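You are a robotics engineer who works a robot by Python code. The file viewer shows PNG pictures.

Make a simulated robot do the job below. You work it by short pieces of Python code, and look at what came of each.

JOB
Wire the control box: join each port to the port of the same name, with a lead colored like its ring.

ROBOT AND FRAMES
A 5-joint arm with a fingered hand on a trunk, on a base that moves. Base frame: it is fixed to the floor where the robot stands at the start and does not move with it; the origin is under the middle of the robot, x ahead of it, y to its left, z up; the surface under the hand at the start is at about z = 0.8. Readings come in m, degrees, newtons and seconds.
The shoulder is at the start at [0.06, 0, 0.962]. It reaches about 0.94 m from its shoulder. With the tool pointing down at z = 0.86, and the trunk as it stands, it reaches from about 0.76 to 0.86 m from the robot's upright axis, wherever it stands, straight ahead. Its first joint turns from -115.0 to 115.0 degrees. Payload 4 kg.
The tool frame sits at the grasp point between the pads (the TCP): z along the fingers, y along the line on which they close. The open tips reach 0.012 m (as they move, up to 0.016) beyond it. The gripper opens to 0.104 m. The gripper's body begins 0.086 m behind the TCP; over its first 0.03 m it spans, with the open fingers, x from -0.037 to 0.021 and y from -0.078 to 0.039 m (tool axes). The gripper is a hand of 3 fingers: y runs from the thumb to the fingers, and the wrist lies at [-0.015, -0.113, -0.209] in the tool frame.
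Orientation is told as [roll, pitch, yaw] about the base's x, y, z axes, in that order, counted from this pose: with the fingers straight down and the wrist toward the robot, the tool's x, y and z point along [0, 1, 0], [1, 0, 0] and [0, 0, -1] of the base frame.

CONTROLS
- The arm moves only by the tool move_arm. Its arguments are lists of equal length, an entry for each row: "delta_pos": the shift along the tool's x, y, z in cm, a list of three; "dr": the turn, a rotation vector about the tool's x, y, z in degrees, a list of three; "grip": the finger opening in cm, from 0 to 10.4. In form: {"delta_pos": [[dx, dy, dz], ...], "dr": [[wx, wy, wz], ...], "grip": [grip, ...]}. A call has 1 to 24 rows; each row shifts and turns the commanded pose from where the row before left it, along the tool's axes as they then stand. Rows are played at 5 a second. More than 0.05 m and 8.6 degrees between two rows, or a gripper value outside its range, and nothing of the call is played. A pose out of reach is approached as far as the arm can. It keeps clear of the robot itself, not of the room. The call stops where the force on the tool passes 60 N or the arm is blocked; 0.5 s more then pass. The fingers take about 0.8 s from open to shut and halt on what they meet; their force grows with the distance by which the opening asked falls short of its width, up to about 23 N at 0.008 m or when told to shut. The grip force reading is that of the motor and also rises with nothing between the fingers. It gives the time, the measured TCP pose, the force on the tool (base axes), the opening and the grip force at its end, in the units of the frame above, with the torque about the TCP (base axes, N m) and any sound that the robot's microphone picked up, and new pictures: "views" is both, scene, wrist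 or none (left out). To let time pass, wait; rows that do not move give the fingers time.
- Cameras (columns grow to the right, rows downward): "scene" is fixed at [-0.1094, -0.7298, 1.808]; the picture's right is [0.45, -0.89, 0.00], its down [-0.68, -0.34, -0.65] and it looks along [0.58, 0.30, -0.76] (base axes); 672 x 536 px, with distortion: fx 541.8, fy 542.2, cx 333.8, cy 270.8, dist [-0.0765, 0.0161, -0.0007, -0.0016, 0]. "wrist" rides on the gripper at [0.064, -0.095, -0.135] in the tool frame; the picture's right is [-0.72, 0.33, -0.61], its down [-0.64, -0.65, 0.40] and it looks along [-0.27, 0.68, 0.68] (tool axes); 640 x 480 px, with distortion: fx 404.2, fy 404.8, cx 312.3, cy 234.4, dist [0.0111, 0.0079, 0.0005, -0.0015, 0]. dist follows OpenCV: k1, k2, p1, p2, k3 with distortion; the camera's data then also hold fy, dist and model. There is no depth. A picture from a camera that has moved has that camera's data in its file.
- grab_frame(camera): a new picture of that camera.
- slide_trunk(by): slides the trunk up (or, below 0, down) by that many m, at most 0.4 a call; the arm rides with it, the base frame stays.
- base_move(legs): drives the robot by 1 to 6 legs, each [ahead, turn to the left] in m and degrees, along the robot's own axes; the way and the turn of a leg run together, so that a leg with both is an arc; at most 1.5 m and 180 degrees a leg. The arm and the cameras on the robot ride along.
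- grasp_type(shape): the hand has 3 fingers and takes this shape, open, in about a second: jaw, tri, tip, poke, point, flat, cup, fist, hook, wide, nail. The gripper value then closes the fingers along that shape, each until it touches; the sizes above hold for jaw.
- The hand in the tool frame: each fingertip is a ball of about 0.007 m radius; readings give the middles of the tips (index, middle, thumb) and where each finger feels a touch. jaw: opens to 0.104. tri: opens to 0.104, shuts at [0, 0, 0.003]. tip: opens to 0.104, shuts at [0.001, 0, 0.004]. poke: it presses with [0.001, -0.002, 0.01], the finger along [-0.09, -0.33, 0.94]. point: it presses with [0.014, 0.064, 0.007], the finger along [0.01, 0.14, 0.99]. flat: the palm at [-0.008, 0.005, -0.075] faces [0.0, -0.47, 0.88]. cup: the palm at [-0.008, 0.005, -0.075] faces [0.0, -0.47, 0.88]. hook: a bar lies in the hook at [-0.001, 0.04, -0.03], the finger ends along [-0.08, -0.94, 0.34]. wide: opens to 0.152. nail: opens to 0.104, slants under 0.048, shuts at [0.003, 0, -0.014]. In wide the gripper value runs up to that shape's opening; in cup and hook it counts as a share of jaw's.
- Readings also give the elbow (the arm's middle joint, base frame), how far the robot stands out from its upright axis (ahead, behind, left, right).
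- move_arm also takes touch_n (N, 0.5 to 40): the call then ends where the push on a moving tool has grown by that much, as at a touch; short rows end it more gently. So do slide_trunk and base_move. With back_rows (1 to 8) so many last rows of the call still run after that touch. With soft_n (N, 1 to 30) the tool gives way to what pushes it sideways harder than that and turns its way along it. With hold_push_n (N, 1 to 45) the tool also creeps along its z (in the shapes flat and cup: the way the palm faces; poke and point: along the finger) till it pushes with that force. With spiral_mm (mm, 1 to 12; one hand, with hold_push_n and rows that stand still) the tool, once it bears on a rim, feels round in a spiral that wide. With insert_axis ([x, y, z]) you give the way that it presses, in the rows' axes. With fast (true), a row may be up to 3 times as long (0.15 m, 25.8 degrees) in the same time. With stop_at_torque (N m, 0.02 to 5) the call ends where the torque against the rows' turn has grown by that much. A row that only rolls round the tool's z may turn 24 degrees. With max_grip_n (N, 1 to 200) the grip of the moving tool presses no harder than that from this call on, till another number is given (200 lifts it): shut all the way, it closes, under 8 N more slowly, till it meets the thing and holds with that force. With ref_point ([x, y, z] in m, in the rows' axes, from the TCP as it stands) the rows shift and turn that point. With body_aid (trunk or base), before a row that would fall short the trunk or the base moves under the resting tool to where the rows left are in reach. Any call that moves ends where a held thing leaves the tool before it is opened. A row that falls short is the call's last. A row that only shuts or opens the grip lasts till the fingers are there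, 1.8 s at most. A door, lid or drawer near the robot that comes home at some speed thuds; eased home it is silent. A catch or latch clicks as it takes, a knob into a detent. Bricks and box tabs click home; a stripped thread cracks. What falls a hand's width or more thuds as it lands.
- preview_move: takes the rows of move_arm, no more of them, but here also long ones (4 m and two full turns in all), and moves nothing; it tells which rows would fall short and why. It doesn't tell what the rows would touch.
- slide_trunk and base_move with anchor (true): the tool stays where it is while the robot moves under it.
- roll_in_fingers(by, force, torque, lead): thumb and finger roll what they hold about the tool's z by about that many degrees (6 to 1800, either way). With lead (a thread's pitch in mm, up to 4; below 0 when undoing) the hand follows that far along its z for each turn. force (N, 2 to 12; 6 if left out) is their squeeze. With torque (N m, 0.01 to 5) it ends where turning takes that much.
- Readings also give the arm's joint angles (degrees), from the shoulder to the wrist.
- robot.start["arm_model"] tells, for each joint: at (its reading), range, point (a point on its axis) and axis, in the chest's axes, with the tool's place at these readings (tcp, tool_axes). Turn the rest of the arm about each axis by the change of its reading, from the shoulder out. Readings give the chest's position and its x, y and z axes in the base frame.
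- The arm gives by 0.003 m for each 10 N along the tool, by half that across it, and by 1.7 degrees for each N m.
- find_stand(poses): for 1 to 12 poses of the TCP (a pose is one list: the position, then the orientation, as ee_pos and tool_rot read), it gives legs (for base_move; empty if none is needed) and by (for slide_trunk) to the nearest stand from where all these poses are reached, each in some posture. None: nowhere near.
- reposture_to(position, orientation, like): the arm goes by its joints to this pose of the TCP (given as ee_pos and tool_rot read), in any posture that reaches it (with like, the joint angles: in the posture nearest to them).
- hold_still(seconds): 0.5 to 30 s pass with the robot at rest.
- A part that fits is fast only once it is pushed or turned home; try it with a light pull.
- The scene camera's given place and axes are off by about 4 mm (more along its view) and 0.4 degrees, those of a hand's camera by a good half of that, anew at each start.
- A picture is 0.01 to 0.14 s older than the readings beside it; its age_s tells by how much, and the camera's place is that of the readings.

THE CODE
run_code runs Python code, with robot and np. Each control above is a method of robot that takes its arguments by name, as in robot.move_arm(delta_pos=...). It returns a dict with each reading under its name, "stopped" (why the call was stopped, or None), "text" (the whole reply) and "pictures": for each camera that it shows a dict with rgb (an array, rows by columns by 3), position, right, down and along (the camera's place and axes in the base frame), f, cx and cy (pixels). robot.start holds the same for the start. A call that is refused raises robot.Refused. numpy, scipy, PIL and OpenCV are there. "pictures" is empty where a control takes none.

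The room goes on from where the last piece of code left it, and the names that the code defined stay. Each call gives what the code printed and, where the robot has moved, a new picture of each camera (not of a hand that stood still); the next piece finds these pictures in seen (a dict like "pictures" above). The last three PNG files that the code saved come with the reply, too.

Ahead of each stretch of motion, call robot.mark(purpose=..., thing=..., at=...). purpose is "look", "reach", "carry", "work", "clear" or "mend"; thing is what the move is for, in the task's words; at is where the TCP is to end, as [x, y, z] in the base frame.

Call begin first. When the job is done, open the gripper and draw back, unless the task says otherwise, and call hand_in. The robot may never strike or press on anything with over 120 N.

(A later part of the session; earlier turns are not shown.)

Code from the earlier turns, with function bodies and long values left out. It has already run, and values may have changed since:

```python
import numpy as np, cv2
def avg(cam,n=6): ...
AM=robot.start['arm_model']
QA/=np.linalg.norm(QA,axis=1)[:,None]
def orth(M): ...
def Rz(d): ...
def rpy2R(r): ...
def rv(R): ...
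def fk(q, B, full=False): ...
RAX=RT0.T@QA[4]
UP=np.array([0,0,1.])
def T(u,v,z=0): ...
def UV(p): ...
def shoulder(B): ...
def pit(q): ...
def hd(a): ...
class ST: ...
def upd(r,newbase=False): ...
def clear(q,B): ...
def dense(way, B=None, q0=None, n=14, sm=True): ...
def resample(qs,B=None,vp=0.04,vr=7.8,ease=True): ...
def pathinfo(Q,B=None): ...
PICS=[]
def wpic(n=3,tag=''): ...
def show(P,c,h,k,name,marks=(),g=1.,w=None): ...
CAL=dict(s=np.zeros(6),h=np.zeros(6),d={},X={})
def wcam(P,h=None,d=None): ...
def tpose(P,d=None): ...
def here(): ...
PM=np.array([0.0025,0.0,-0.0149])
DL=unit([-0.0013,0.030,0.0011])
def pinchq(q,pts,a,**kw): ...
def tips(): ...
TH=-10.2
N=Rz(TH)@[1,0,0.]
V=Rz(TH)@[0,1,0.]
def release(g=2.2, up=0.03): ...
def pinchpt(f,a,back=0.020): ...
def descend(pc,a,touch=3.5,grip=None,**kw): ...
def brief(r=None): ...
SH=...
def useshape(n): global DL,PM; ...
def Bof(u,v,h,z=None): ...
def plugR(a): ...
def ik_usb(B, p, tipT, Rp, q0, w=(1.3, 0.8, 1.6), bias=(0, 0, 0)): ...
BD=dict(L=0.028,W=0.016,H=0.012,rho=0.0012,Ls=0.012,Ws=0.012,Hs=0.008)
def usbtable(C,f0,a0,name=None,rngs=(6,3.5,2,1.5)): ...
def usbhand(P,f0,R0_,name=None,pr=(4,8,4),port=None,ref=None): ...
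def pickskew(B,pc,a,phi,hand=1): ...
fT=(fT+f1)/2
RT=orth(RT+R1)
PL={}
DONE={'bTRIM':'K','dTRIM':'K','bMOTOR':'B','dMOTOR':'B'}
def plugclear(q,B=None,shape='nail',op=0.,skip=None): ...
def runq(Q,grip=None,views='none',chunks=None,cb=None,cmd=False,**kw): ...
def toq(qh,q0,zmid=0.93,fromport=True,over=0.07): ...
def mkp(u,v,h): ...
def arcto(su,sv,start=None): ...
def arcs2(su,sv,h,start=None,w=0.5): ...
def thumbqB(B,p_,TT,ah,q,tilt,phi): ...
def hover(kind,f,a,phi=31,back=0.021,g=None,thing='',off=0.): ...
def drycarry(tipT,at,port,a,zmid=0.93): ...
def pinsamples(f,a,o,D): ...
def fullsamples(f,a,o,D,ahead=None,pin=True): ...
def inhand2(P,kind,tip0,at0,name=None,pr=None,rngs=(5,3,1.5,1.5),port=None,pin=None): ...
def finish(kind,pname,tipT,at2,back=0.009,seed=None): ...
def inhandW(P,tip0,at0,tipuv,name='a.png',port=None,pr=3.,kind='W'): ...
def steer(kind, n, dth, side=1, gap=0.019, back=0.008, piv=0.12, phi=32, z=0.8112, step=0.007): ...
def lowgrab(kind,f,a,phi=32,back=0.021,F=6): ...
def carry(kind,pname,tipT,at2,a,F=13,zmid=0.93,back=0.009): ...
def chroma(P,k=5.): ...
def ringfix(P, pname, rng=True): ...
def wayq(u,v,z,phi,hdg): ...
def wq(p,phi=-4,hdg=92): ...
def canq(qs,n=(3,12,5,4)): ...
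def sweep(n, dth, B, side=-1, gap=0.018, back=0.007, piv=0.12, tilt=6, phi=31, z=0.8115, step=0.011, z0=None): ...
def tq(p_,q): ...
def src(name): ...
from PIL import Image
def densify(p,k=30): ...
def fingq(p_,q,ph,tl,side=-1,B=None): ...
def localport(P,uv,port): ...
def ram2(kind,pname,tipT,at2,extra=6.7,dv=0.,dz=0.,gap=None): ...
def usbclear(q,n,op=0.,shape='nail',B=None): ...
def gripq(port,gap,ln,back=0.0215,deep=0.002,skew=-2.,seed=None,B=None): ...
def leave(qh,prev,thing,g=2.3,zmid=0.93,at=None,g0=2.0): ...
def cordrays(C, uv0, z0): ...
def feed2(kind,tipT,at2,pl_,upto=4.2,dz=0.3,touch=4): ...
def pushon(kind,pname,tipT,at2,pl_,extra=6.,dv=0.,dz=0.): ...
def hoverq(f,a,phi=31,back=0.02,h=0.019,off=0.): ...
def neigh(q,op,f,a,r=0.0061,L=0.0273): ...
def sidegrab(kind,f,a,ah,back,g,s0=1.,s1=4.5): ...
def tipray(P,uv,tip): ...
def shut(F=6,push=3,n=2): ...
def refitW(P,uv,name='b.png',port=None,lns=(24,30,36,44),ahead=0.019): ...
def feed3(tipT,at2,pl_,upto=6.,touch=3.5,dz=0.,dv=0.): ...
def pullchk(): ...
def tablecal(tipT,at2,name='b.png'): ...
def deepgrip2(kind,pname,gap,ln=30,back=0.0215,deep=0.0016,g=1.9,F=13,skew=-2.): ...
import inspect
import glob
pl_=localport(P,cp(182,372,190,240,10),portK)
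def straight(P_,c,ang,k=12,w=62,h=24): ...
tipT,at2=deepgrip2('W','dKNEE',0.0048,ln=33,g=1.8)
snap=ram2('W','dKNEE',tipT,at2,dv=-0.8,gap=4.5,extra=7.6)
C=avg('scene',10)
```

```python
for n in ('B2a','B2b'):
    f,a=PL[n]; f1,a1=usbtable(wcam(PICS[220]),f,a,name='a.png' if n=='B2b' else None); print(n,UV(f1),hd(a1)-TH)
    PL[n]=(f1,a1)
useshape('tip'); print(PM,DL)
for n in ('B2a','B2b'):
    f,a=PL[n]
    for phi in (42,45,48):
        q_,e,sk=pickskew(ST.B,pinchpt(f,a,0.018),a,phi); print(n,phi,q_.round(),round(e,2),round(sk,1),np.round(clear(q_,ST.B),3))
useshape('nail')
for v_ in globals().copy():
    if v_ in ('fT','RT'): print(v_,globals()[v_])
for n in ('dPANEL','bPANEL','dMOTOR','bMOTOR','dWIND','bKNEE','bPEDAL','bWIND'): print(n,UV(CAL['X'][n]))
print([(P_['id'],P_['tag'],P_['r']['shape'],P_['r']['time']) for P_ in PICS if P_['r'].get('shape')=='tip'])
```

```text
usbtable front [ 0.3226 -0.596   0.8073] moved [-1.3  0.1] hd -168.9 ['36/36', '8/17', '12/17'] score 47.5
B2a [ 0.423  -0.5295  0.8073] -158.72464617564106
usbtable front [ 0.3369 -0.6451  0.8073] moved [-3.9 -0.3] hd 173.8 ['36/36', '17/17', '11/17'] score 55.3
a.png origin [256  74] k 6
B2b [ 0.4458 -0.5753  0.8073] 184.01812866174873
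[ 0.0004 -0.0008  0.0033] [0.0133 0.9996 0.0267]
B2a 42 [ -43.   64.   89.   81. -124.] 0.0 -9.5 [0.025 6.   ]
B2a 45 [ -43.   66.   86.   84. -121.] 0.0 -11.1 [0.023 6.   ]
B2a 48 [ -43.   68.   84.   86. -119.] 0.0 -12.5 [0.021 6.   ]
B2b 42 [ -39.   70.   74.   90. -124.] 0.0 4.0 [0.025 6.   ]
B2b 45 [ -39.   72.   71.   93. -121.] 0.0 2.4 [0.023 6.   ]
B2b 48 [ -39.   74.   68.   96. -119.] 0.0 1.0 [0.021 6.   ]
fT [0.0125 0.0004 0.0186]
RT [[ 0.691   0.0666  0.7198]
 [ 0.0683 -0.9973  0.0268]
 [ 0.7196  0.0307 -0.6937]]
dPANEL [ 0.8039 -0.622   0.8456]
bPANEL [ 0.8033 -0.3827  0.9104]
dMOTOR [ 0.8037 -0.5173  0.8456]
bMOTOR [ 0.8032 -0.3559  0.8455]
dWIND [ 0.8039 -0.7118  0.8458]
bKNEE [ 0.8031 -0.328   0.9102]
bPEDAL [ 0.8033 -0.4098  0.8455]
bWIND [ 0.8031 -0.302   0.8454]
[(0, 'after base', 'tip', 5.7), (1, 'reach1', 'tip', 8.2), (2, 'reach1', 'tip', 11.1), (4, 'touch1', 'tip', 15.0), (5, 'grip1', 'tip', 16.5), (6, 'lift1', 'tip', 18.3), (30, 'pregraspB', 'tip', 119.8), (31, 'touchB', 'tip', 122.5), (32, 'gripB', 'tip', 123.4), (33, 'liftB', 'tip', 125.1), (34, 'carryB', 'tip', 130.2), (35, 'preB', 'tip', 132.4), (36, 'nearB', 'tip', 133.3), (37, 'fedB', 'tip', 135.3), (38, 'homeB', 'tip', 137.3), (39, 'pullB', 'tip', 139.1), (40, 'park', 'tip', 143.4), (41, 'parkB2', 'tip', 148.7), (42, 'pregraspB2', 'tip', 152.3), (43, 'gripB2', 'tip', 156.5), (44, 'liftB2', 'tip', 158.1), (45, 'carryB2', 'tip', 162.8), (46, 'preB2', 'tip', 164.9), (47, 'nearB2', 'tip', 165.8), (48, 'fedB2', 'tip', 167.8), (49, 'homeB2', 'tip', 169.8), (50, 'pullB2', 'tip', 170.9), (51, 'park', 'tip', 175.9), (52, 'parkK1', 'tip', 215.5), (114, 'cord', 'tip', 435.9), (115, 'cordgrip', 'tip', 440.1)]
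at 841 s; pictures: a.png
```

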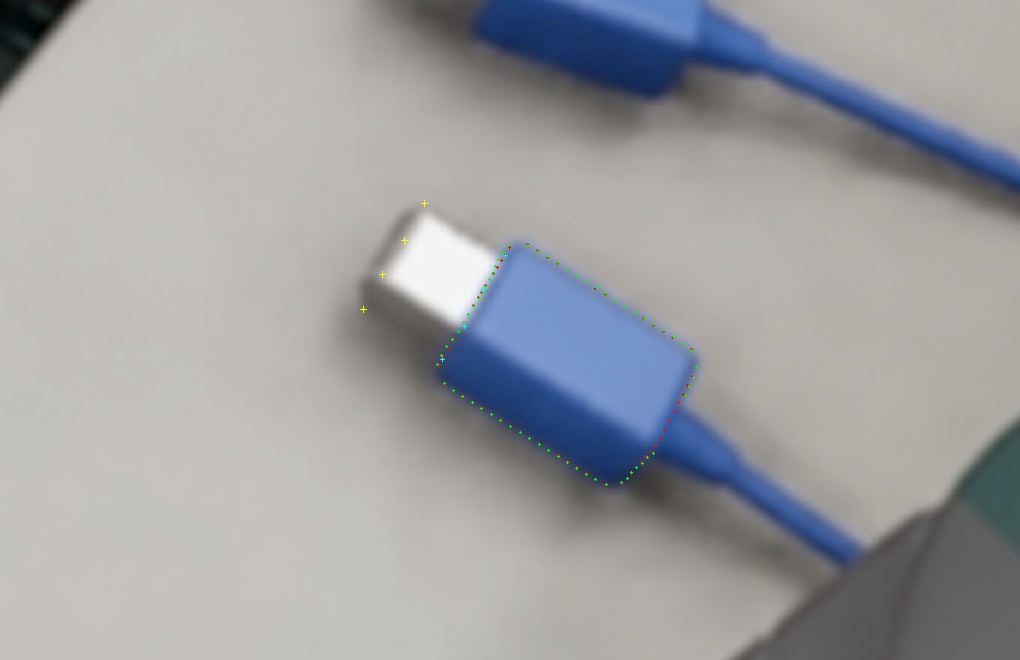

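```python
for P_ in PICS[30:52]:
    r_=P_['r']; p,R=tpose(P_); print(P_['id'],P_['tag'],r_['time'],r_['gripper_width'],r_['finger_force'],'F',UV(r_['force']).round(1),'pm',UV(p+R@SH['tip'][0]).round(4),P_['q'].round(),'sh',UV(shoulder(P_['B'])).round(3)[:2],r_.get('touch'))
ims=[show(PICS[i],(250,270),60,2.5,None,w=80) for i in (30,31,32,33,36,37,42,43,44,47,48,49)]
Image.fromarray(np.vstack([np.hstack(ims[i:i+3]) for i in (0,3,6,9)])).save('a.png')
tipU=fT+RT[:,0]*BD['Ls']
for su,sv in ((0.175,-0.04),(0.18,-0.06),(0.2,-0.08),(0.2,-0.1),(0.2,-0.06),(0.21,-0.075)):
    B=Bof(su-0.06*np.cos(np.radians(-85)),sv-0.06*np.sin(np.radians(-85)),-85.)
    for d in (-0.008,0.019):
        q,ep,eo=ik_usb(B,CAL['X']['dPANEL']+N*d,tipU,RT,np.array([-40,70,60,0,60.])); print(su,sv,d,q.round(),round(ep,1),eo.round(1),np.round(clear(q,B),3))
```

```text
30 pregraspB 119.8 0.0268 0.0 F [0.7 0.2 0. ] pm [ 0.4496 -0.2437  0.8315] [  82.   79.   54.  106. -118.] sh [0.182 0.087] None
31 touchB 122.5 0.0297 0.1 F [-0.2  0.3  1.9] pm [ 0.4551 -0.2464  0.8092] [  82.   83.   50.  106. -118.] sh [0.182 0.087] [[-0.0047, 0.022, 0.011], None, [-0.0046, -0.0237, 0.0111]]
32 gripB 123.4 0.0101 2.7 F [1.3 0.6 2.9] pm [ 0.4552 -0.2464  0.8095] [  82.   83.   50.  106. -118.] sh [0.182 0.087] [[-0.0025, 0.0092, 0.008], None, [-0.0017, -0.0146, 0.0067]]
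33 liftB 125.1 0.0121 6.5 F [-0.7 -1.7  0. ] pm [ 0.4544 -0.2456  0.8338] [  82.   79.   53.  107. -118.] sh [0.182 0.087] [[0.0013, 0.005, 0.0039], None, [0.0008, -0.0113, 0.0033]]
34 carryB 130.2 0.0123 6.3 F [-0.8 -0.7 -0.5] pm [ 0.6383 -0.4554  0.9047] [89. 56. 70. 22. 20.] sh [0.182 0.087] [[0.0003, 0.0063, 0.004], None, [0.0015, -0.0103, 0.0029]]
35 preB 132.4 0.0126 6.2 F [-0.2  0.6  0. ] pm [ 0.7592 -0.5177  0.8484] [ 86.  78.  52. -10.  59.] sh [0.182 0.087] [[0.0015, 0.0061, 0.0032], None, [0.0012, -0.0106, 0.0034]]
36 nearB 133.3 0.0133 6.4 F [ 0.2 -0.4 -0.9] pm [ 0.7668 -0.5195  0.8466] [86. 80. 49. -8. 62.] sh [0.182 0.087] [[0.0012, 0.0053, 0.0039], None, [0.001, -0.0104, 0.0029]]
37 fedB 135.3 0.0121 12.4 F [-2.8  0.1  0.6] pm [ 0.7744 -0.5179  0.847 ] [85. 81. 48. -9. 62.] sh [0.182 0.087] [[0.0012, 0.0065, 0.0034], None, [0.0009, -0.0105, 0.003]]
38 homeB 137.3 0.0102 17.1 F [-13.6   1.1   0.2] pm [ 0.7862 -0.5178  0.8488] [85. 83. 42. -4. 63.] sh [0.182 0.087] [[0.0006, 0.0054, 0.0038], None, [-0.0007, -0.0097, 0.0017]]
39 pullB 139.1 0.0097 16.8 F [ 3.9 -0.8 -0.5] pm [ 0.7824 -0.5177  0.8477] [85. 82. 45. -7. 62.] sh [0.182 0.087] [[0.0009, 0.0061, 0.0034], None, [0.0023, -0.0096, 0.0033]]
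40 park 143.4 0.0272 0.0 F [-0.6  0.2  0.3] pm [ 0.5442 -0.2875  0.9398] [ 83.  43.  84.  53. -20.] sh [0.182 0.087] None
41 parkB2 148.7 0.0272 0.1 F [ 0.1  0.  -0.2] pm [ 0.5723 -0.1848  0.9385] [ 83.  44.  84.  52. -20.] sh [0.187 0.168] None
42 pregraspB2 152.3 0.0285 0.0 F [ 0.5 -0.3  0.5] pm [ 0.4493 -0.2003  0.8204] [  90.   84.   42.  110. -120.] sh [0.187 0.167] None
43 gripB2 156.5 0.0112 9.6 F [-0.3 -1.6  3.1] pm [ 0.4524 -0.2007  0.8099] [  90.   88.   38.  112. -119.] sh [0.187 0.167] [[0.0002, 0.0079, 0.0047], None, [-0.0008, -0.01, 0.0039]]
44 liftB2 158.1 0.0093 6.1 F [-0.  -0.3 -0.7] pm [ 0.4512 -0.2022  0.8337] [  90.   83.   43.  111. -119.] sh [0.187 0.167] [[0.0014, 0.0071, 0.0049], None, [0.0003, -0.0085, 0.0033]]
45 carryB2 162.8 0.0115 6.0 F [ 0.2  0.2 -0.8] pm [ 0.6354 -0.3151  0.9004] [90. 49. 85. 15. 16.] sh [0.187 0.167] [[0.0008, 0.0066, 0.0038], None, [0.0009, -0.0081, 0.003]]
46 preB2 164.9 0.0117 6.2 F [-0.6 -1.   0.3] pm [ 0.7646 -0.3573  0.8484] [ 86.  68.  72. -17.  57.] sh [0.187 0.167] [[0.0017, 0.007, 0.0041], None, [0.0011, -0.0083, 0.0024]]
47 nearB2 165.8 0.0117 5.4 F [0.1 0.1 1.2] pm [ 0.7693 -0.3563  0.8493] [ 85.  68.  71. -16.  57.] sh [0.187 0.167] [[0.0015, 0.0063, 0.004], None, [0.0015, -0.0087, 0.0029]]
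48 fedB2 167.8 0.0103 11.3 F [-3.2  0.1  0.2] pm [ 0.7743 -0.3551  0.8493] [ 85.  69.  70. -16.  57.] sh [0.187 0.167] [[0.001, 0.0082, 0.0038], None, [0.0013, -0.0078, 0.0023]]
49 homeB2 169.8 0.0104 16.7 F [-13.9  -1.8   1. ] pm [ 0.7856 -0.3549  0.8476] [ 84.  71.  66. -13.  58.] sh [0.187 0.167] [[0.0009, 0.008, 0.0035], None, [0.0006, -0.0086, 0.0019]]
50 pullB2 170.9 0.0104 17.7 F [ 1.9 -1.1  0.3] pm [ 0.7833 -0.3545  0.8464] [ 85.  70.  68. -15.  58.] sh [0.187 0.167] [[0.0008, 0.0079, 0.0039], None, [0.0025, -0.0088, 0.0034]]
51 park 175.9 0.0275 0.1 F [-0.1 -0.5 -0.4] pm [0.544  0.1184 0.9622] [ 47.  19. 121.  39. -30.] sh [0.187 0.167] None
0.175 -0.04 -0.008 [-38.  76.  53.  -5.  54.] 0.0 [-1.2  3.8 -1.9] [0.053 6.   ]
0.175 -0.04 0.019 [-39.  81.  44.  -1.  56.] 0.0 [-0.9  2.6 -1.3] [0.027 6.   ]
0.18 -0.06 -0.008 [-38.  72.  61.  -9.  55.] 0.0 [-1.1  3.1 -1.6] [0.054 6.   ]
0.18 -0.06 0.019 [-40.  76.  53.  -6.  56.] 0.0 [-0.7  1.9 -1. ] [0.027 6.   ]
0.2 -0.08 -0.008 [-38.  68.  71. -15.  55.] 0.0 [-1.1  3.2 -1.6] [0.054 6.   ]
0.2 -0.08 0.019 [-40.  71.  65. -12.  56.] 0.0 [-0.7  1.9 -1. ] [0.027 6.   ]
0.2 -0.1 -0.008 [-39.  66.  76. -18.  56.] 0.0 [-0.8  2.3 -1.2] [0.054 6.   ]
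0.2 -0.1 0.019 [-41.  69.  69. -16.  57.] 0.0 [-0.4  1.1 -0.6] [0.027 6.   ]
0.2 -0.06 -0.008 [-37.  70.  66. -11.  54.] 0.0 [-1.3  4.1 -2. ] [0.053 6.   ]
0.2 -0.06 0.019 [-39.  73.  59.  -9.  55.] 0.0 [-1.   2.8 -1.5] [0.027 6.   ]
0.21 -0.075 -0.008 [-38.  67.  72. -15.  54.] 0.0 [-1.3  3.9 -1.9] [0.053 6.   ]
0.21 -0.075 0.019 [-39.  70.  66. -12.  56.] 0.0 [-0.9  2.6 -1.4] [0.027 6.   ]
at 841 s; pictures: a.png
```

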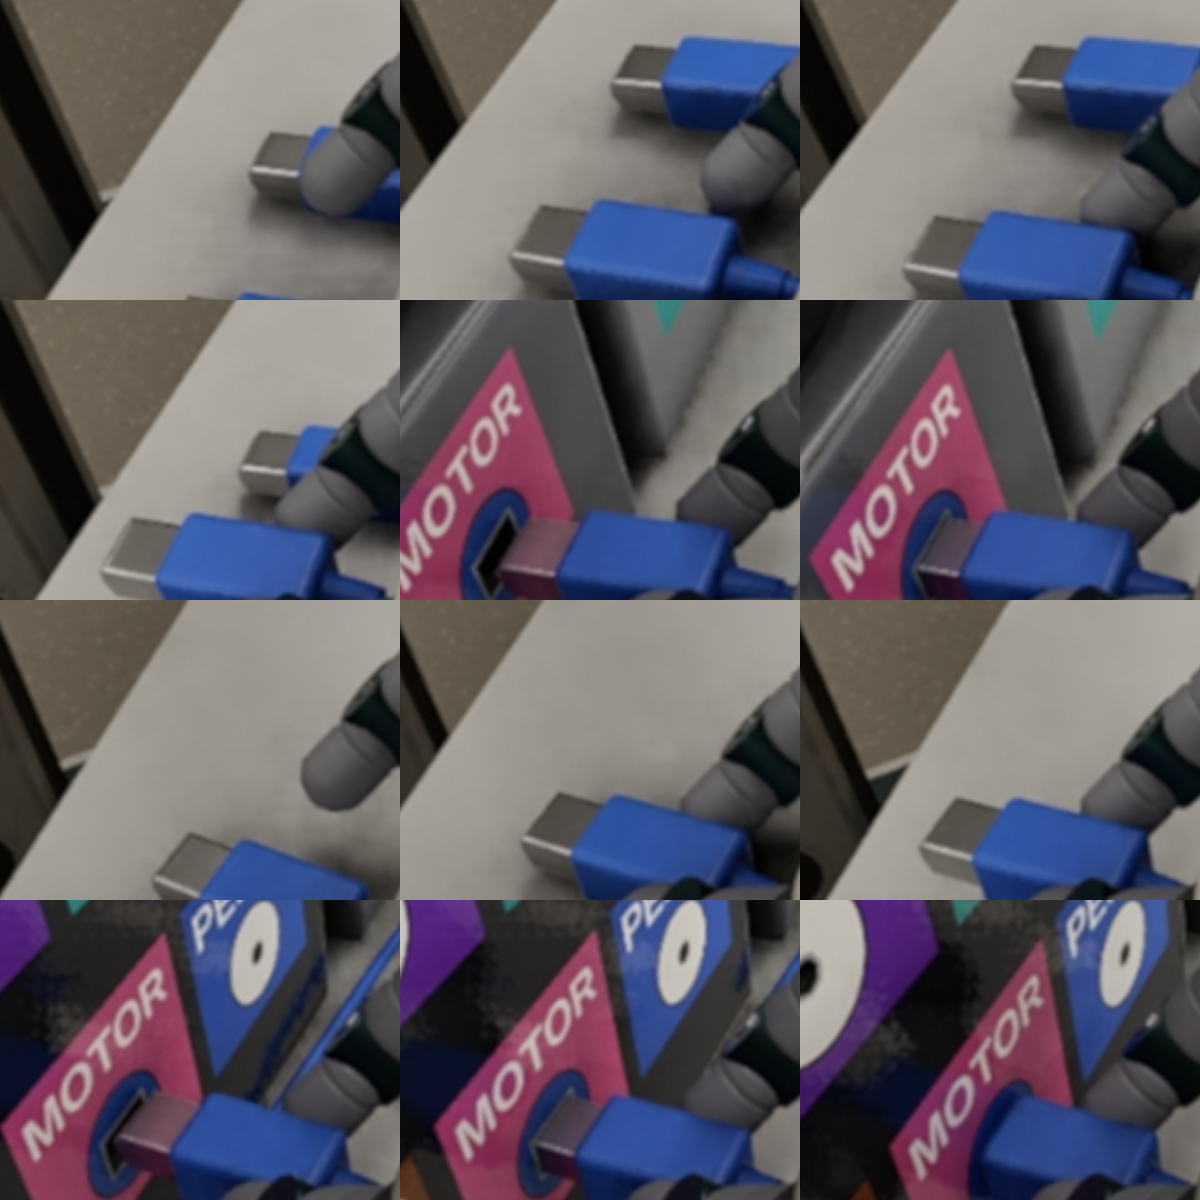

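```python
f,a=PL['B2b']
useshape('tip'); qh,ah,q_=hoverq(f,a,phi=47,back=0.018,h=0.02); useshape('nail')
Qr=release(); Q=np.r_[Qr,toq(qh,Qr[-1],zmid=0.93,over=0.06)]; pathinfo(Q[4:])
for i,q in enumerate(Q):
    p,R=fk(q,ST.B); print(i,UV(p).round(3),q.round(),plugclear(q,op=0.005,skip='dKNEE')[:3],round(clear(q,ST.B)[0],3))
```

```text
skew 1.5 e 0.0 [ -39.   73.   69.   95. -120.]
rows 29 min clear 0.041 part 6 row 28 qmin [ -39.   54.   65.   17. -120.] qmax [-33.  70.  74.  97.  60.]
0 [ 0.789 -0.794  0.831] [-38.  72.  56.  18.  63.] (np.float64(0.0033), 'i1', 'dPEDAL') 0.021
1 [ 0.786 -0.795  0.834] [-37.  71.  57.  17.  63.] (np.float64(0.0044), 'i1', 'dPEDAL') 0.024
2 [ 0.78  -0.797  0.839] [-37.  70.  59.  17.  63.] (np.float64(0.0073), 'i1', 'dPEDAL') 0.029
3 [ 0.772 -0.799  0.847] [-36.  68.  61.  16.  63.] (np.float64(0.0096), 'i1', 'dPEDAL') 0.038
4 [ 0.754 -0.799  0.862] [-35.  64.  65.  17.  60.] (np.float64(0.0211), 'i1', 'dPEDAL') 0.055
5 [ 0.725 -0.794  0.883] [-34.  59.  69.  21.  53.] (np.float64(0.0519), 'i1', 'dPEDAL') 0.081
6 [ 0.706 -0.786  0.893] [-34.  57.  70.  26.  46.] (np.float64(0.071), 'i1', 'dPEDAL') 0.093
7 [ 0.692 -0.776  0.899] [-33.  56.  70.  30.  39.] (np.float64(0.0853), 'i1', 'dPEDAL') 0.101
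8 [ 0.679 -0.766  0.904] [-33.  55.  70.  35.  32.] (np.float64(0.0982), 'i1', 'dPEDAL') 0.107
9 [ 0.666 -0.756  0.908] [-33.  54.  69.  40.  26.] (np.float64(0.1106), 'i1', 'dPEDAL') 0.112
10 [ 0.655 -0.746  0.911] [-33.  54.  69.  44.  19.] (np.float64(0.1141), 'i2', 'face') 0.116
11 [ 0.644 -0.736  0.914] [-34.  54.  68.  48.  12.] (np.float64(0.1163), 'i2', 'face') 0.119
12 [ 0.633 -0.726  0.916] [-34.  54.  67.  52.   6.] (np.float64(0.1186), 'i1', 'dWIND') 0.121
13 [ 0.622 -0.716  0.918] [-34.  55.  67.  56.  -1.] (np.float64(0.1209), 'i1', 'dWIND') 0.12
14 [ 0.612 -0.707  0.919] [-34.  55.  66.  60.  -8.] (np.float64(0.1216), 'i2', 'dWIND') 0.118
15 [ 0.602 -0.698  0.92 ] [-35.  55.  66.  63. -14.] (np.float64(0.1231), 'i2', 'dWIND') 0.115
16 [ 0.592 -0.689  0.921] [-35.  56.  65.  66. -21.] (np.float64(0.1266), 'i2', 'dWIND') 0.112
17 [ 0.582 -0.68   0.921] [-35.  56.  65.  69. -27.] (np.float64(0.1322), 'i2', 'dWIND') 0.11
18 [ 0.573 -0.671  0.921] [-36.  57.  65.  72. -34.] (np.float64(0.1382), 'i2', 'dWIND') 0.107
19 [ 0.564 -0.663  0.92 ] [-36.  57.  65.  75. -40.] (np.float64(0.1417), 'body', 'dWIND') 0.104
20 [ 0.555 -0.654  0.919] [-37.  58.  66.  78. -47.] (np.float64(0.1447), 'body', 'dWIND') 0.101
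21 [ 0.546 -0.646  0.917] [-37.  58.  66.  80. -53.] (np.float64(0.1496), 'body', 'dWIND') 0.098
22 [ 0.537 -0.638  0.915] [-37.  58.  67.  82. -60.] (np.float64(0.1563), 'body', 'dWIND') 0.096
23 [ 0.529 -0.631  0.913] [-38.  59.  68.  84. -66.] (np.float64(0.1647), 'body', 'dWIND') 0.094
24 [ 0.521 -0.623  0.91 ] [-38.  60.  69.  86. -73.] (np.float64(0.1742), 'body', 'dWIND') 0.093
25 [ 0.512 -0.615  0.907] [-38.  60.  70.  88. -79.] (np.float64(0.1805), 'body', 'dMOTOR') 0.092
26 [ 0.504 -0.608  0.903] [-39.  61.  71.  90. -86.] (np.float64(0.1818), 'body', 'dMOTOR') 0.091
27 [ 0.496 -0.6    0.899] [-39.  61.  72.  92. -92.] (np.float64(0.1848), 'body', 'dMOTOR') 0.091
28 [ 0.488 -0.593  0.894] [-39.  62.  73.  94. -99.] (np.float64(0.1893), 'body', 'dMOTOR') 0.09
29 [ 0.479 -0.585  0.887] [ -39.   63.   74.   95. -106.] (np.float64(0.1946), 'body', 'dMOTOR') 0.088
30 [ 0.471 -0.578  0.876] [ -39.   65.   74.   97. -113.] (np.float64(0.1994), 'body', 'dMOTOR') 0.082
31 [ 0.466 -0.573  0.846] [ -39.   68.   73.   96. -119.] (np.float64(0.1973), 'body', 'dMOTOR') 0.056
32 [ 0.466 -0.573  0.831] [ -39.   70.   71.   95. -120.] (np.float64(0.1946), 'body', 'dMOTOR') 0.041
at 841 s; pictures: none, as the robot has not moved
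```

```python
n1=15
robot.mark(purpose='clear',thing='white lead in the KNEE port of the pedal unit',at=[float(x) for x in fk(Q[n1-1],ST.B)[0]])
r=runq(Q[:n1],grip=[1.8]*n1,cmd=True); brief(); P=wpic(4,tag='retreat'); Image.fromarray(P['rgb']).save('a.png')
if not r['stopped']:
    robot.mark(purpose='reach',thing='plug of the blue lead for PANEL',at=[float(x) for x in fk(q_,ST.B)[0]])
    upd(robot.grasp_type(shape='tip')); ST.grip=10.4; useshape('tip')
    m=len(Q)-n1; r=runq(Q[n1:],grip=[float(max(2.9,10.4-0.9*(i+1))) for i in range(m)]); brief(); P=wpic(5,tag='pregraspB3')
    f,a=usbtable(wcam(P),f,a,name='b.png'); print(UV(f),hd(a)-TH, UV(tips()[0]),UV(tips()[2]))
```

```text
t 844.9 uvz [ 0.6131 -0.7059  0.9176] F(uvz) [0.1 0.4 0.1] w 0.0181 ff 0.0 q [-34.5  54.6  66.6  59.1  -7.2] stop: None
t 850.6 uvz [ 0.4674 -0.575   0.8348] F(uvz) [0.3 0.2 1.7] w 0.0312 ff 0.1 q [ -39.1   70.3   71.3   96.2 -119.5] stop: None
usbtable front [ 0.3376 -0.6457  0.8073] moved [ 0.7 -0.6] hd 173.6 ['18/36', '7/17', '4/17'] score 28.0
b.png origin [190 289] k 6
[ 0.4466 -0.5757  0.8073] 183.8043280705484 [ 0.4616 -0.5541  0.8322] [ 0.4653 -0.5968  0.8332]
at 851 s; pictures: scene, wrist, a.png, b.png
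```

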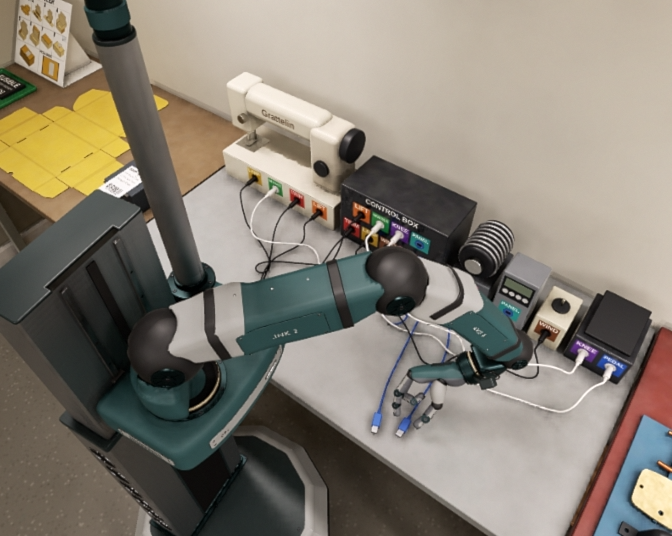

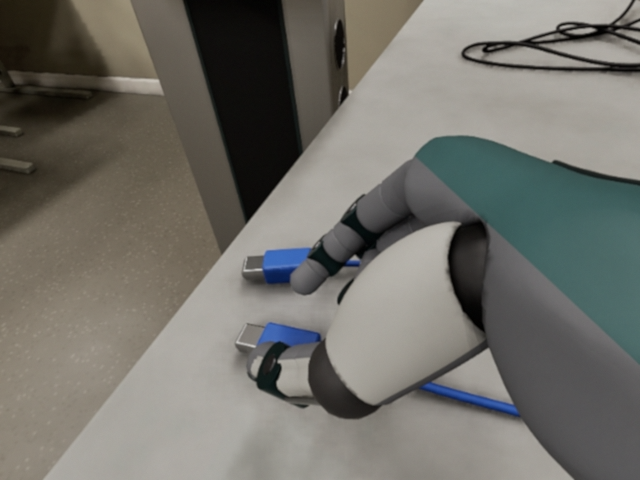

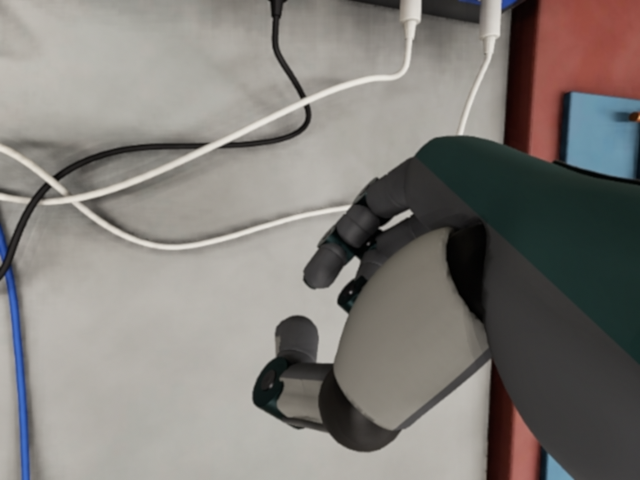

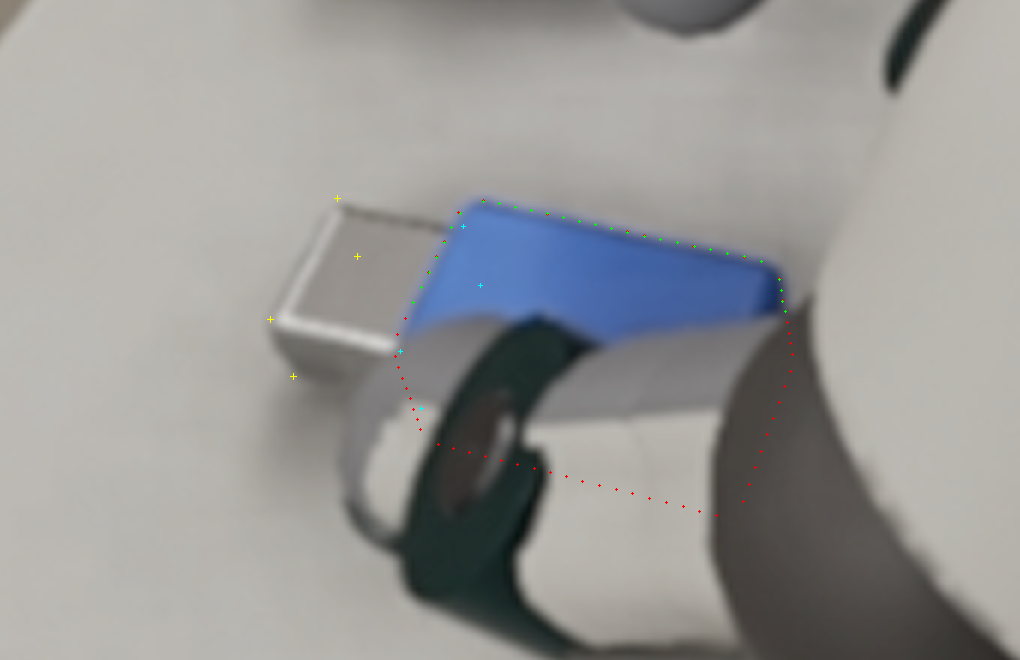

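```python
pc=pinchpt(f,a,0.018); ah=Rz(1.5)@a
dz=descend(pc,ah,touch=3.5)
if dz<0.003:
    shut(F=10,push=4)
P=wpic(5,tag='gripB3'); p,R=tpose(P); m=tips()[[0,2]].mean(0); f0=np.r_[(m+ah*0.018)[:2],0.8073]
f1,a1=usbtable(wcam(P),f0,ah,name=None); fT0,RT0=R.T@(f1-p),R.T@plugR(a1)
fT,RT=usbhand(P,fT0,RT0,'a.png')
```

```text
t 853.5 uvz [ 0.4669 -0.5732  0.8109] F(uvz) [-0.5  0.1  0.4] w 0.0241 ff 5.6 q [ -39.4   73.5   69.3   94.9 -119.3] stop: stopped in row 11: the force on the tool changed by as much as was asked
   | touch: [-, -, [-0.0043, -0.0158, 0.0099]]
tips-pc mm [[1.3, 15.2, 0.9], [-1.8, -14.6, 1.4]] lean 47.4
t 854.9 uvz [ 0.4668 -0.5727  0.8109] F(uvz) [0.7 0.5 3. ] w 0.0135 ff 10.2 q [ -39.4   73.4   69.3   94.8 -119.3] stop: None
   | meanF(uvz) [ 0.4 -0.8  3.2]
   | touch: [[0.0007, 0.0087, 0.004], -, [0.0014, -0.0085, 0.004]]
[[0.3561, -0.6332, 0.809], [0.3547, -0.6586, 0.8096]]
usbtable front [ 0.3376 -0.644   0.8073] moved [0.4 0.5] hd 174.8 ['20/36', '17/17', '3/17'] score 36.0
usbhand lean 48.2 skew -0.8 turned(r,p,y) [ 1.9  0.7 -0.4] sd [0.3 0.4 0.6 0.8 0.6 0.5] pinch at [-17.3  -0.    1.5] ['20/36', '17/17', '3/17'] score 37.4
a.png origin [169 258] k 6
at 855 s; pictures: scene, wrist, a.png
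```

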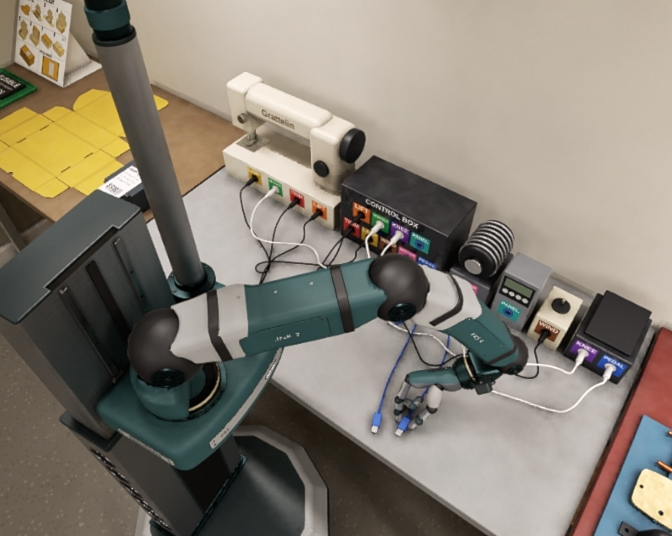

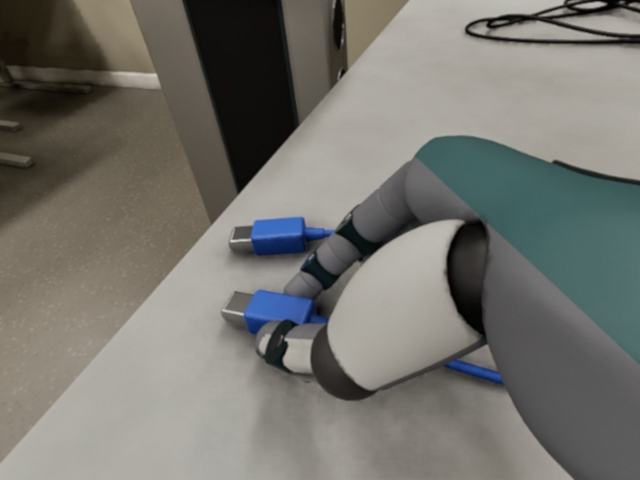

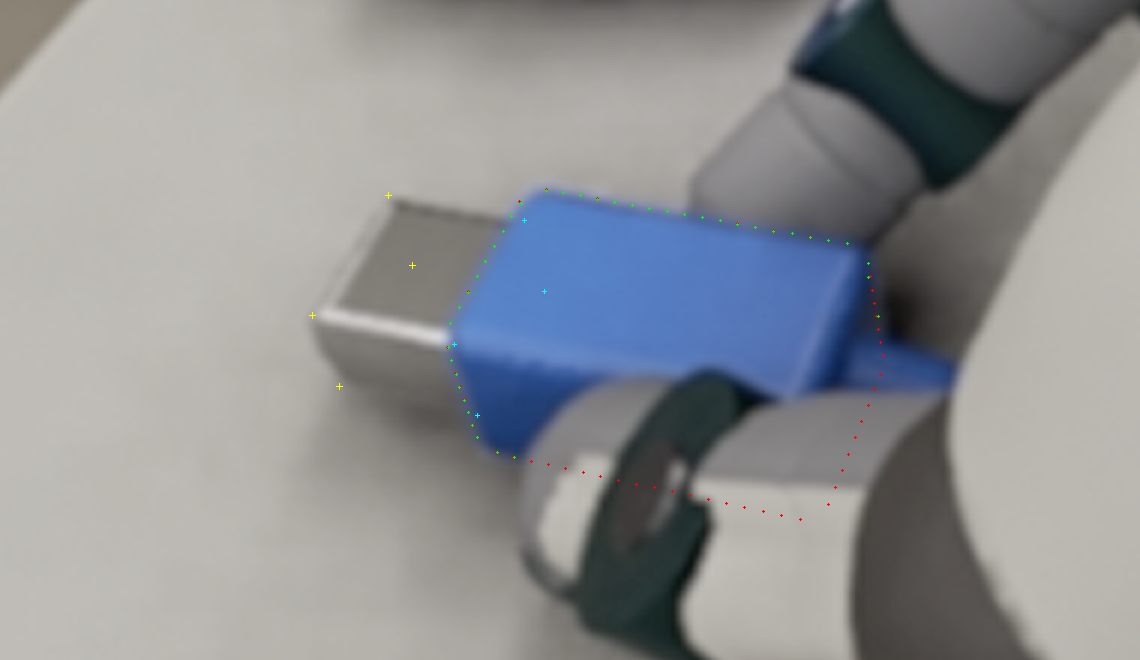

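```python
port=CAL['X']['dPANEL']; tipU=fT+RT[:,0]*BD['Ls']; RTref=RT0.copy()
print(UV(ST.B[:3]),ST.B[3]-TH,UV(shoulder(ST.B)))
for su,sv in ((0.175,-0.04),(0.175,-0.07),(0.18,-0.1),(0.2,-0.08),(0.2,-0.11),(0.2,-0.05),(0.16,-0.06)):
    B=Bof(su-0.06*np.cos(np.radians(-85)),sv-0.06*np.sin(np.radians(-85)),-85.)
    for d in (-0.004,0.012):
        q,ep,eo=ik_usb(B,port+N*d,tipU,RT,np.array([-40,70,60,0,60.])); q2,_,eo2=ik_usb(B,port+N*d,tipU,RT0,q); print(su,sv,d,q.round(),round(ep,1),eo.round(1),eo2.round(1),np.round(clear(q,B),3))
print(arcto(0.18,-0.06),arcto(0.19,-0.08))
```

```text
[ 0.1984 -0.2273  1.1394] -81.52527071577119 [ 0.2073 -0.2867  1.1394]
0.175 -0.04 -0.004 [-40.  92.  12.  31. -10.] 0.0 [-6.3 -1.  -3. ] [-7.6 -2.  -3.5] [0.051 5.   ]
0.175 -0.04 0.012 [-41.  93.  12.  26.  -8.] 0.0 [-8.1 -4.7 -3.7] [-9.4 -5.7 -4.2] [0.036 5.   ]
0.175 -0.07 -0.004 [-42.  90.  12.  39. -10.] 0.0 [-2.1  3.5 -1.3] [-3.4  2.5 -1.8] [0.049 5.   ]
0.175 -0.07 0.012 [-42.  91.  12.  35.  -8.] 0.0 [-3.7  0.3 -1.8] [-5.  -0.7 -2.3] [0.035 5.   ]
0.18 -0.1 -0.004 [-43.  76.  41.  25.  -9.] 0.0 [-1.3  3.3 -0.9] [-1.5  3.8 -1. ] [0.05 5.  ]
0.18 -0.1 0.012 [-44.  80.  33.  29.  -8.] 0.0 [-1.2  2.8 -0.8] [-1.4  3.3 -0.9] [0.034 5.   ]
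0.2 -0.08 -0.004 [-41.  76.  40.  26. -11.] 0.0 [-1.8  4.7 -1.3] [-1.9  5.2 -1.3] [0.048 5.   ]
0.2 -0.08 0.012 [-42.  80.  32.  30. -10.] 0.0 [-1.6  4.1 -1.1] [-1.8  4.6 -1.2] [0.033 5.   ]
0.2 -0.11 -0.004 [-42.  70.  53.  19.  -9.] 0.0 [-1.4  3.6 -1. ] [-1.6  4.1 -1.1] [0.049 5.   ]
0.2 -0.11 0.012 [-43.  73.  47.  22.  -8.] 0.0 [-1.3  3.1 -0.9] [-1.5  3.6 -1. ] [0.034 5.   ]
0.2 -0.05 -0.004 [-39.  90.  12.  40. -12.] 0.0 [-2.3  5.3 -1.6] [-3.6  4.3 -2. ] [0.048 5.   ]
0.2 -0.05 0.012 [-40.  91.  12.  36. -11.] 0.0 [-3.9  2.4 -2.1] [-5.2  1.3 -2.5] [0.033 5.   ]
0.16 -0.06 -0.004 [-42.  92.  12.  32.  -8.] 0.0 [-5.  -1.  -2.4] [-6.3 -2.  -2.8] [0.051 5.   ]
0.16 -0.06 0.012 [-42.  93.  12.  28.  -7.] 0.0 [-6.8 -4.7 -3. ] [-8.  -5.8 -3.5] [0.037 5.   ]
arc [-0.228 -6.794] end [  0.178  -0.    -88.319] clear 0.037 err 0.0
arc [ -0.207 -17.478] end [  0.199  -0.021 -99.003] clear -0.018 err 0.0
([-0.228, -6.794], (np.float64(0.17824006832627978), np.float64(-2.5816883396999335e-05), np.float64(-88.3191479610406))) ([-0.207, -17.478], (np.float64(0.19938901078997817), np.float64(-0.020739165746796153), np.float64(-99.0028452919379)))
at 855 s; pictures: none, as the robot has not moved
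```

```python
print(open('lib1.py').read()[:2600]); print(fk(ST.q,ST.B)[1].round(3), here()[1].round(3))
```

```text
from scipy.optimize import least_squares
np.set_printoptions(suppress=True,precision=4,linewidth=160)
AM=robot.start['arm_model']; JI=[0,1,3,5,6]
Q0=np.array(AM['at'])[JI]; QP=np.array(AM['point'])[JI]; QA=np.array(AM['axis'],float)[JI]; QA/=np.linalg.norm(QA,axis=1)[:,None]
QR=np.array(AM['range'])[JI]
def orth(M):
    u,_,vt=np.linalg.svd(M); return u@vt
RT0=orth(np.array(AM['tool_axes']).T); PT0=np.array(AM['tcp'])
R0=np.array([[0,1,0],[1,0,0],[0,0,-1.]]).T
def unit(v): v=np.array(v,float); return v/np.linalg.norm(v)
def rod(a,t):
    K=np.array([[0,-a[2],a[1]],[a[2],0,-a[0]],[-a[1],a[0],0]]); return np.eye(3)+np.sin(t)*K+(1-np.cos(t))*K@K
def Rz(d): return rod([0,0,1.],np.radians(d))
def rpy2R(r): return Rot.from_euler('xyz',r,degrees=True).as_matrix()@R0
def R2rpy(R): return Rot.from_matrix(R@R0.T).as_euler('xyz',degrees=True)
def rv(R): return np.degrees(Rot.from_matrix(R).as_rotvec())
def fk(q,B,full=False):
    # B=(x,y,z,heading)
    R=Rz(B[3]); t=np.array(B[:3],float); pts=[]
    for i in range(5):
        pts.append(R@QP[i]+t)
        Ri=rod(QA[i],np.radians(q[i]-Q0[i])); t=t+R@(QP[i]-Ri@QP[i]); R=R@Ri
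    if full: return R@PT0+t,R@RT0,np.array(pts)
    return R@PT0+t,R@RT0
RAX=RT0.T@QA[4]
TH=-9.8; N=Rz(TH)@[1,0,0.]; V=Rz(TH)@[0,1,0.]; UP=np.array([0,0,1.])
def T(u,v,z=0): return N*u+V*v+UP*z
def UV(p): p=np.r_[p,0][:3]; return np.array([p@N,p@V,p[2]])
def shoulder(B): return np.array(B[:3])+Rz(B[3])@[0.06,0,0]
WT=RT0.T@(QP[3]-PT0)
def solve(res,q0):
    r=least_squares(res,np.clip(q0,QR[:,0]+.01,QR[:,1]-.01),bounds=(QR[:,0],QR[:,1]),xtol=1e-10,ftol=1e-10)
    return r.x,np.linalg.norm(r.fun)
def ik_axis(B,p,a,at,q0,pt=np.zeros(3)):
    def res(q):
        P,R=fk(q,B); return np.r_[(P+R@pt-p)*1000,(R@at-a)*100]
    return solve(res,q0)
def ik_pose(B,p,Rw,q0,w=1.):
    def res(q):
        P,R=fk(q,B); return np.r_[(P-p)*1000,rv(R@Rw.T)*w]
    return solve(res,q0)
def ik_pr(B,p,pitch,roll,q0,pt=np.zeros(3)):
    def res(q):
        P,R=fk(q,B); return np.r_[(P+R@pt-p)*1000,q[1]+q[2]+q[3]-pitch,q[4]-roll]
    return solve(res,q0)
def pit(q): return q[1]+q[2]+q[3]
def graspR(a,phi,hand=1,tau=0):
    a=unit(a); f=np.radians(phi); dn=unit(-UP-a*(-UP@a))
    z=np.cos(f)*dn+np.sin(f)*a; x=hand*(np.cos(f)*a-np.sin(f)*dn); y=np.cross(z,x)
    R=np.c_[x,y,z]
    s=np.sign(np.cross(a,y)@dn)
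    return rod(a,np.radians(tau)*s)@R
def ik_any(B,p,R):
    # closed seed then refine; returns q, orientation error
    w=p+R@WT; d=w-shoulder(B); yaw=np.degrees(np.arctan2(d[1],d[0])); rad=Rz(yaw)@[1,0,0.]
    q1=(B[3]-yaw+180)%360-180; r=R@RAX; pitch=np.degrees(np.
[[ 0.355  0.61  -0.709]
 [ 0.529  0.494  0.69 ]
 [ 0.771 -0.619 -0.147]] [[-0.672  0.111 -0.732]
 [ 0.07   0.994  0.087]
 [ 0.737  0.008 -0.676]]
at 855 s; pictures: none, as the robot has not moved
```

```python
import subprocess
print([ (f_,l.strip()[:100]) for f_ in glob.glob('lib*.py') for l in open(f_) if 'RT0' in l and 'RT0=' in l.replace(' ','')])
RTtab=RTref.copy(); RT0=orth(np.array(AM['tool_axes']).T); print(RT0.T@QA[4]-RAX)
print(rv(fk(ST.q,ST.B)[1].T@here()[1]).round(2),(fk(ST.q,ST.B)[0]-here()[0]).round(4), rv(fk(ST.q,ST.B)[1].T@rpy2R(ST.r['tool_rot'])).round(2))
p,R=tpose(P); f1,a1=usbtable(wcam(P),f0,ah,name=None); fTtab,RTtab=R.T@(f1-p),R.T@plugR(a1); fT,RT=usbhand(P,fTtab,RTtab,None); tipU=fT+RT[:,0]*BD['Ls']
for su,sv in ((0.175,-0.04),(0.175,-0.07),(0.18,-0.1),(0.2,-0.08),(0.2,-0.05),(0.16,-0.06),(0.165,-0.04)):
    B=Bof(su-0.06*np.cos(np.radians(-85)),sv-0.06*np.sin(np.radians(-85)),-85.)
    for d in (-0.004,0.012):
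        q,ep,eo=ik_usb(B,port+N*d,tipU,RT,np.array([-40,70,60,0,60.])); q2,_,eo2=ik_usb(B,port+N*d,tipU,RTtab,q); print(su,sv,d,q.round(),round(ep,1),eo.round(1),eo2.round(1),np.round(clear(q,B),3))
```

```text
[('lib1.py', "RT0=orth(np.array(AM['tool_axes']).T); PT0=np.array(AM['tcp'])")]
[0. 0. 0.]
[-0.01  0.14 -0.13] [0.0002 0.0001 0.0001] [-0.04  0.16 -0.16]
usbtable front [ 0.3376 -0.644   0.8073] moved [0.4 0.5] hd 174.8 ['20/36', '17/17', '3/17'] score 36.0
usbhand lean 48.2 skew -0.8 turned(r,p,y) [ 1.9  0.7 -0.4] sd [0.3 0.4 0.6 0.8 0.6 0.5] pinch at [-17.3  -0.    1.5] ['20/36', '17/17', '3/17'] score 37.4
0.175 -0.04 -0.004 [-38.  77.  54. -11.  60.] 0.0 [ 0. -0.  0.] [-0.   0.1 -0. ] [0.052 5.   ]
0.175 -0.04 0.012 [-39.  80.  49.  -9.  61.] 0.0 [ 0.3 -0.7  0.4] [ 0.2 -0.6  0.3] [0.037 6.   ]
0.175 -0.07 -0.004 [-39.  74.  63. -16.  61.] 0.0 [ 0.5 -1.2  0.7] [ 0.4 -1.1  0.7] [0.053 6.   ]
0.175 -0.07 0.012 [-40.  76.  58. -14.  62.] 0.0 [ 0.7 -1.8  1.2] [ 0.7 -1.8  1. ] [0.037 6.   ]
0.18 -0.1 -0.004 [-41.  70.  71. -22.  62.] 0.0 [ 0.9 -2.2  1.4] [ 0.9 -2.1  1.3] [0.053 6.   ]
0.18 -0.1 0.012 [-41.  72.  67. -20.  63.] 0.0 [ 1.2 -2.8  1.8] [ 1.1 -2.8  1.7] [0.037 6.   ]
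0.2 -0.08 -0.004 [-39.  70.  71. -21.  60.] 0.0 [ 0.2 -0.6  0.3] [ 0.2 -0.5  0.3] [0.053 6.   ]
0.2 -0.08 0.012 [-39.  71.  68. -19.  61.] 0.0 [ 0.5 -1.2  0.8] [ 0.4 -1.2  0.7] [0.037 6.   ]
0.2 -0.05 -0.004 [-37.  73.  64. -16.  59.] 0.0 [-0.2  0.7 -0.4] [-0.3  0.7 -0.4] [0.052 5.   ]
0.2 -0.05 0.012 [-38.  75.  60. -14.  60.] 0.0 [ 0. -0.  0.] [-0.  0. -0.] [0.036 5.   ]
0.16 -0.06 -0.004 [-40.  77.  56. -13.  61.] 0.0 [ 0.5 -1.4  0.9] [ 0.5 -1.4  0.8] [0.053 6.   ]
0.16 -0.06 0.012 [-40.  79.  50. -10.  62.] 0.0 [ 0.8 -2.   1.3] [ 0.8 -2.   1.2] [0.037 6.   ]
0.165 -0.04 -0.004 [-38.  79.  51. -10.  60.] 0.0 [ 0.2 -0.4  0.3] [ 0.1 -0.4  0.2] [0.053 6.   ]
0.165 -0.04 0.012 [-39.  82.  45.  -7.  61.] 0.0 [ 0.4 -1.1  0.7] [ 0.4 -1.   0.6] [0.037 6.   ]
at 855 s; pictures: none, as the robot has not moved
```

```python
p0=here()[0]; pe=T(0.55,-0.565,0.89)
Ql=pinchq(ST.q,[here()[0]+here()[1]@PM+UP*h for h in (0.005,0.014)],ah)
Q=np.r_[Ql,resample(dense([(p0+UP*0.05+N*0.01,pit(ST.q)-3,ST.q[4]+8),(pe,180.,-25.)],q0=Ql[-1]),vp=0.02)]; pathinfo(Q[2:])
robot.mark(purpose='carry',thing='blue lead plug to the PANEL port of the panel unit',at=[float(x) for x in pe])
r=runq(Q,max_grip_n=11); brief(); P=wpic(5,tag='parkB3'); fT,RT=usbhand(P,fT,RT,'a.png',ref=RTtab)
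lg,en=arcto(0.176,-0.045)
```

```text
rows 16 min clear 0.045 part 6 row 0 qmin [ -43.   38.   72.   37. -117.] qmax [-40.  70. 105.  95. -25.]
t 859.1 uvz [ 0.5495 -0.5643  0.889 ] F(uvz) [ 0.2  0.4 -0.4] w 0.0133 ff 4.2 q [-42.6  37.4 105.8  36.6 -25.1] stop: None
   | touch: [[-0.0003, 0.0077, 0.0041], -, [0.0009, -0.0082, 0.0026]]
usbhand lean 46.8 skew -2.1 turned(r,p,y) [-0.4 -0.7  0.9] sd [0.3 0.4 0.6 0.8 0.6 0.4] pinch at [-16.9  -0.4   1.2] ['20/36', '17/17', '7/17'] score 38.3
a.png origin [168 259] k 6
arc [-0.244 -4.331] end [  0.172   0.015 -85.856] clear 0.037 err 0.0
at 860 s; pictures: scene, wrist, a.png
```

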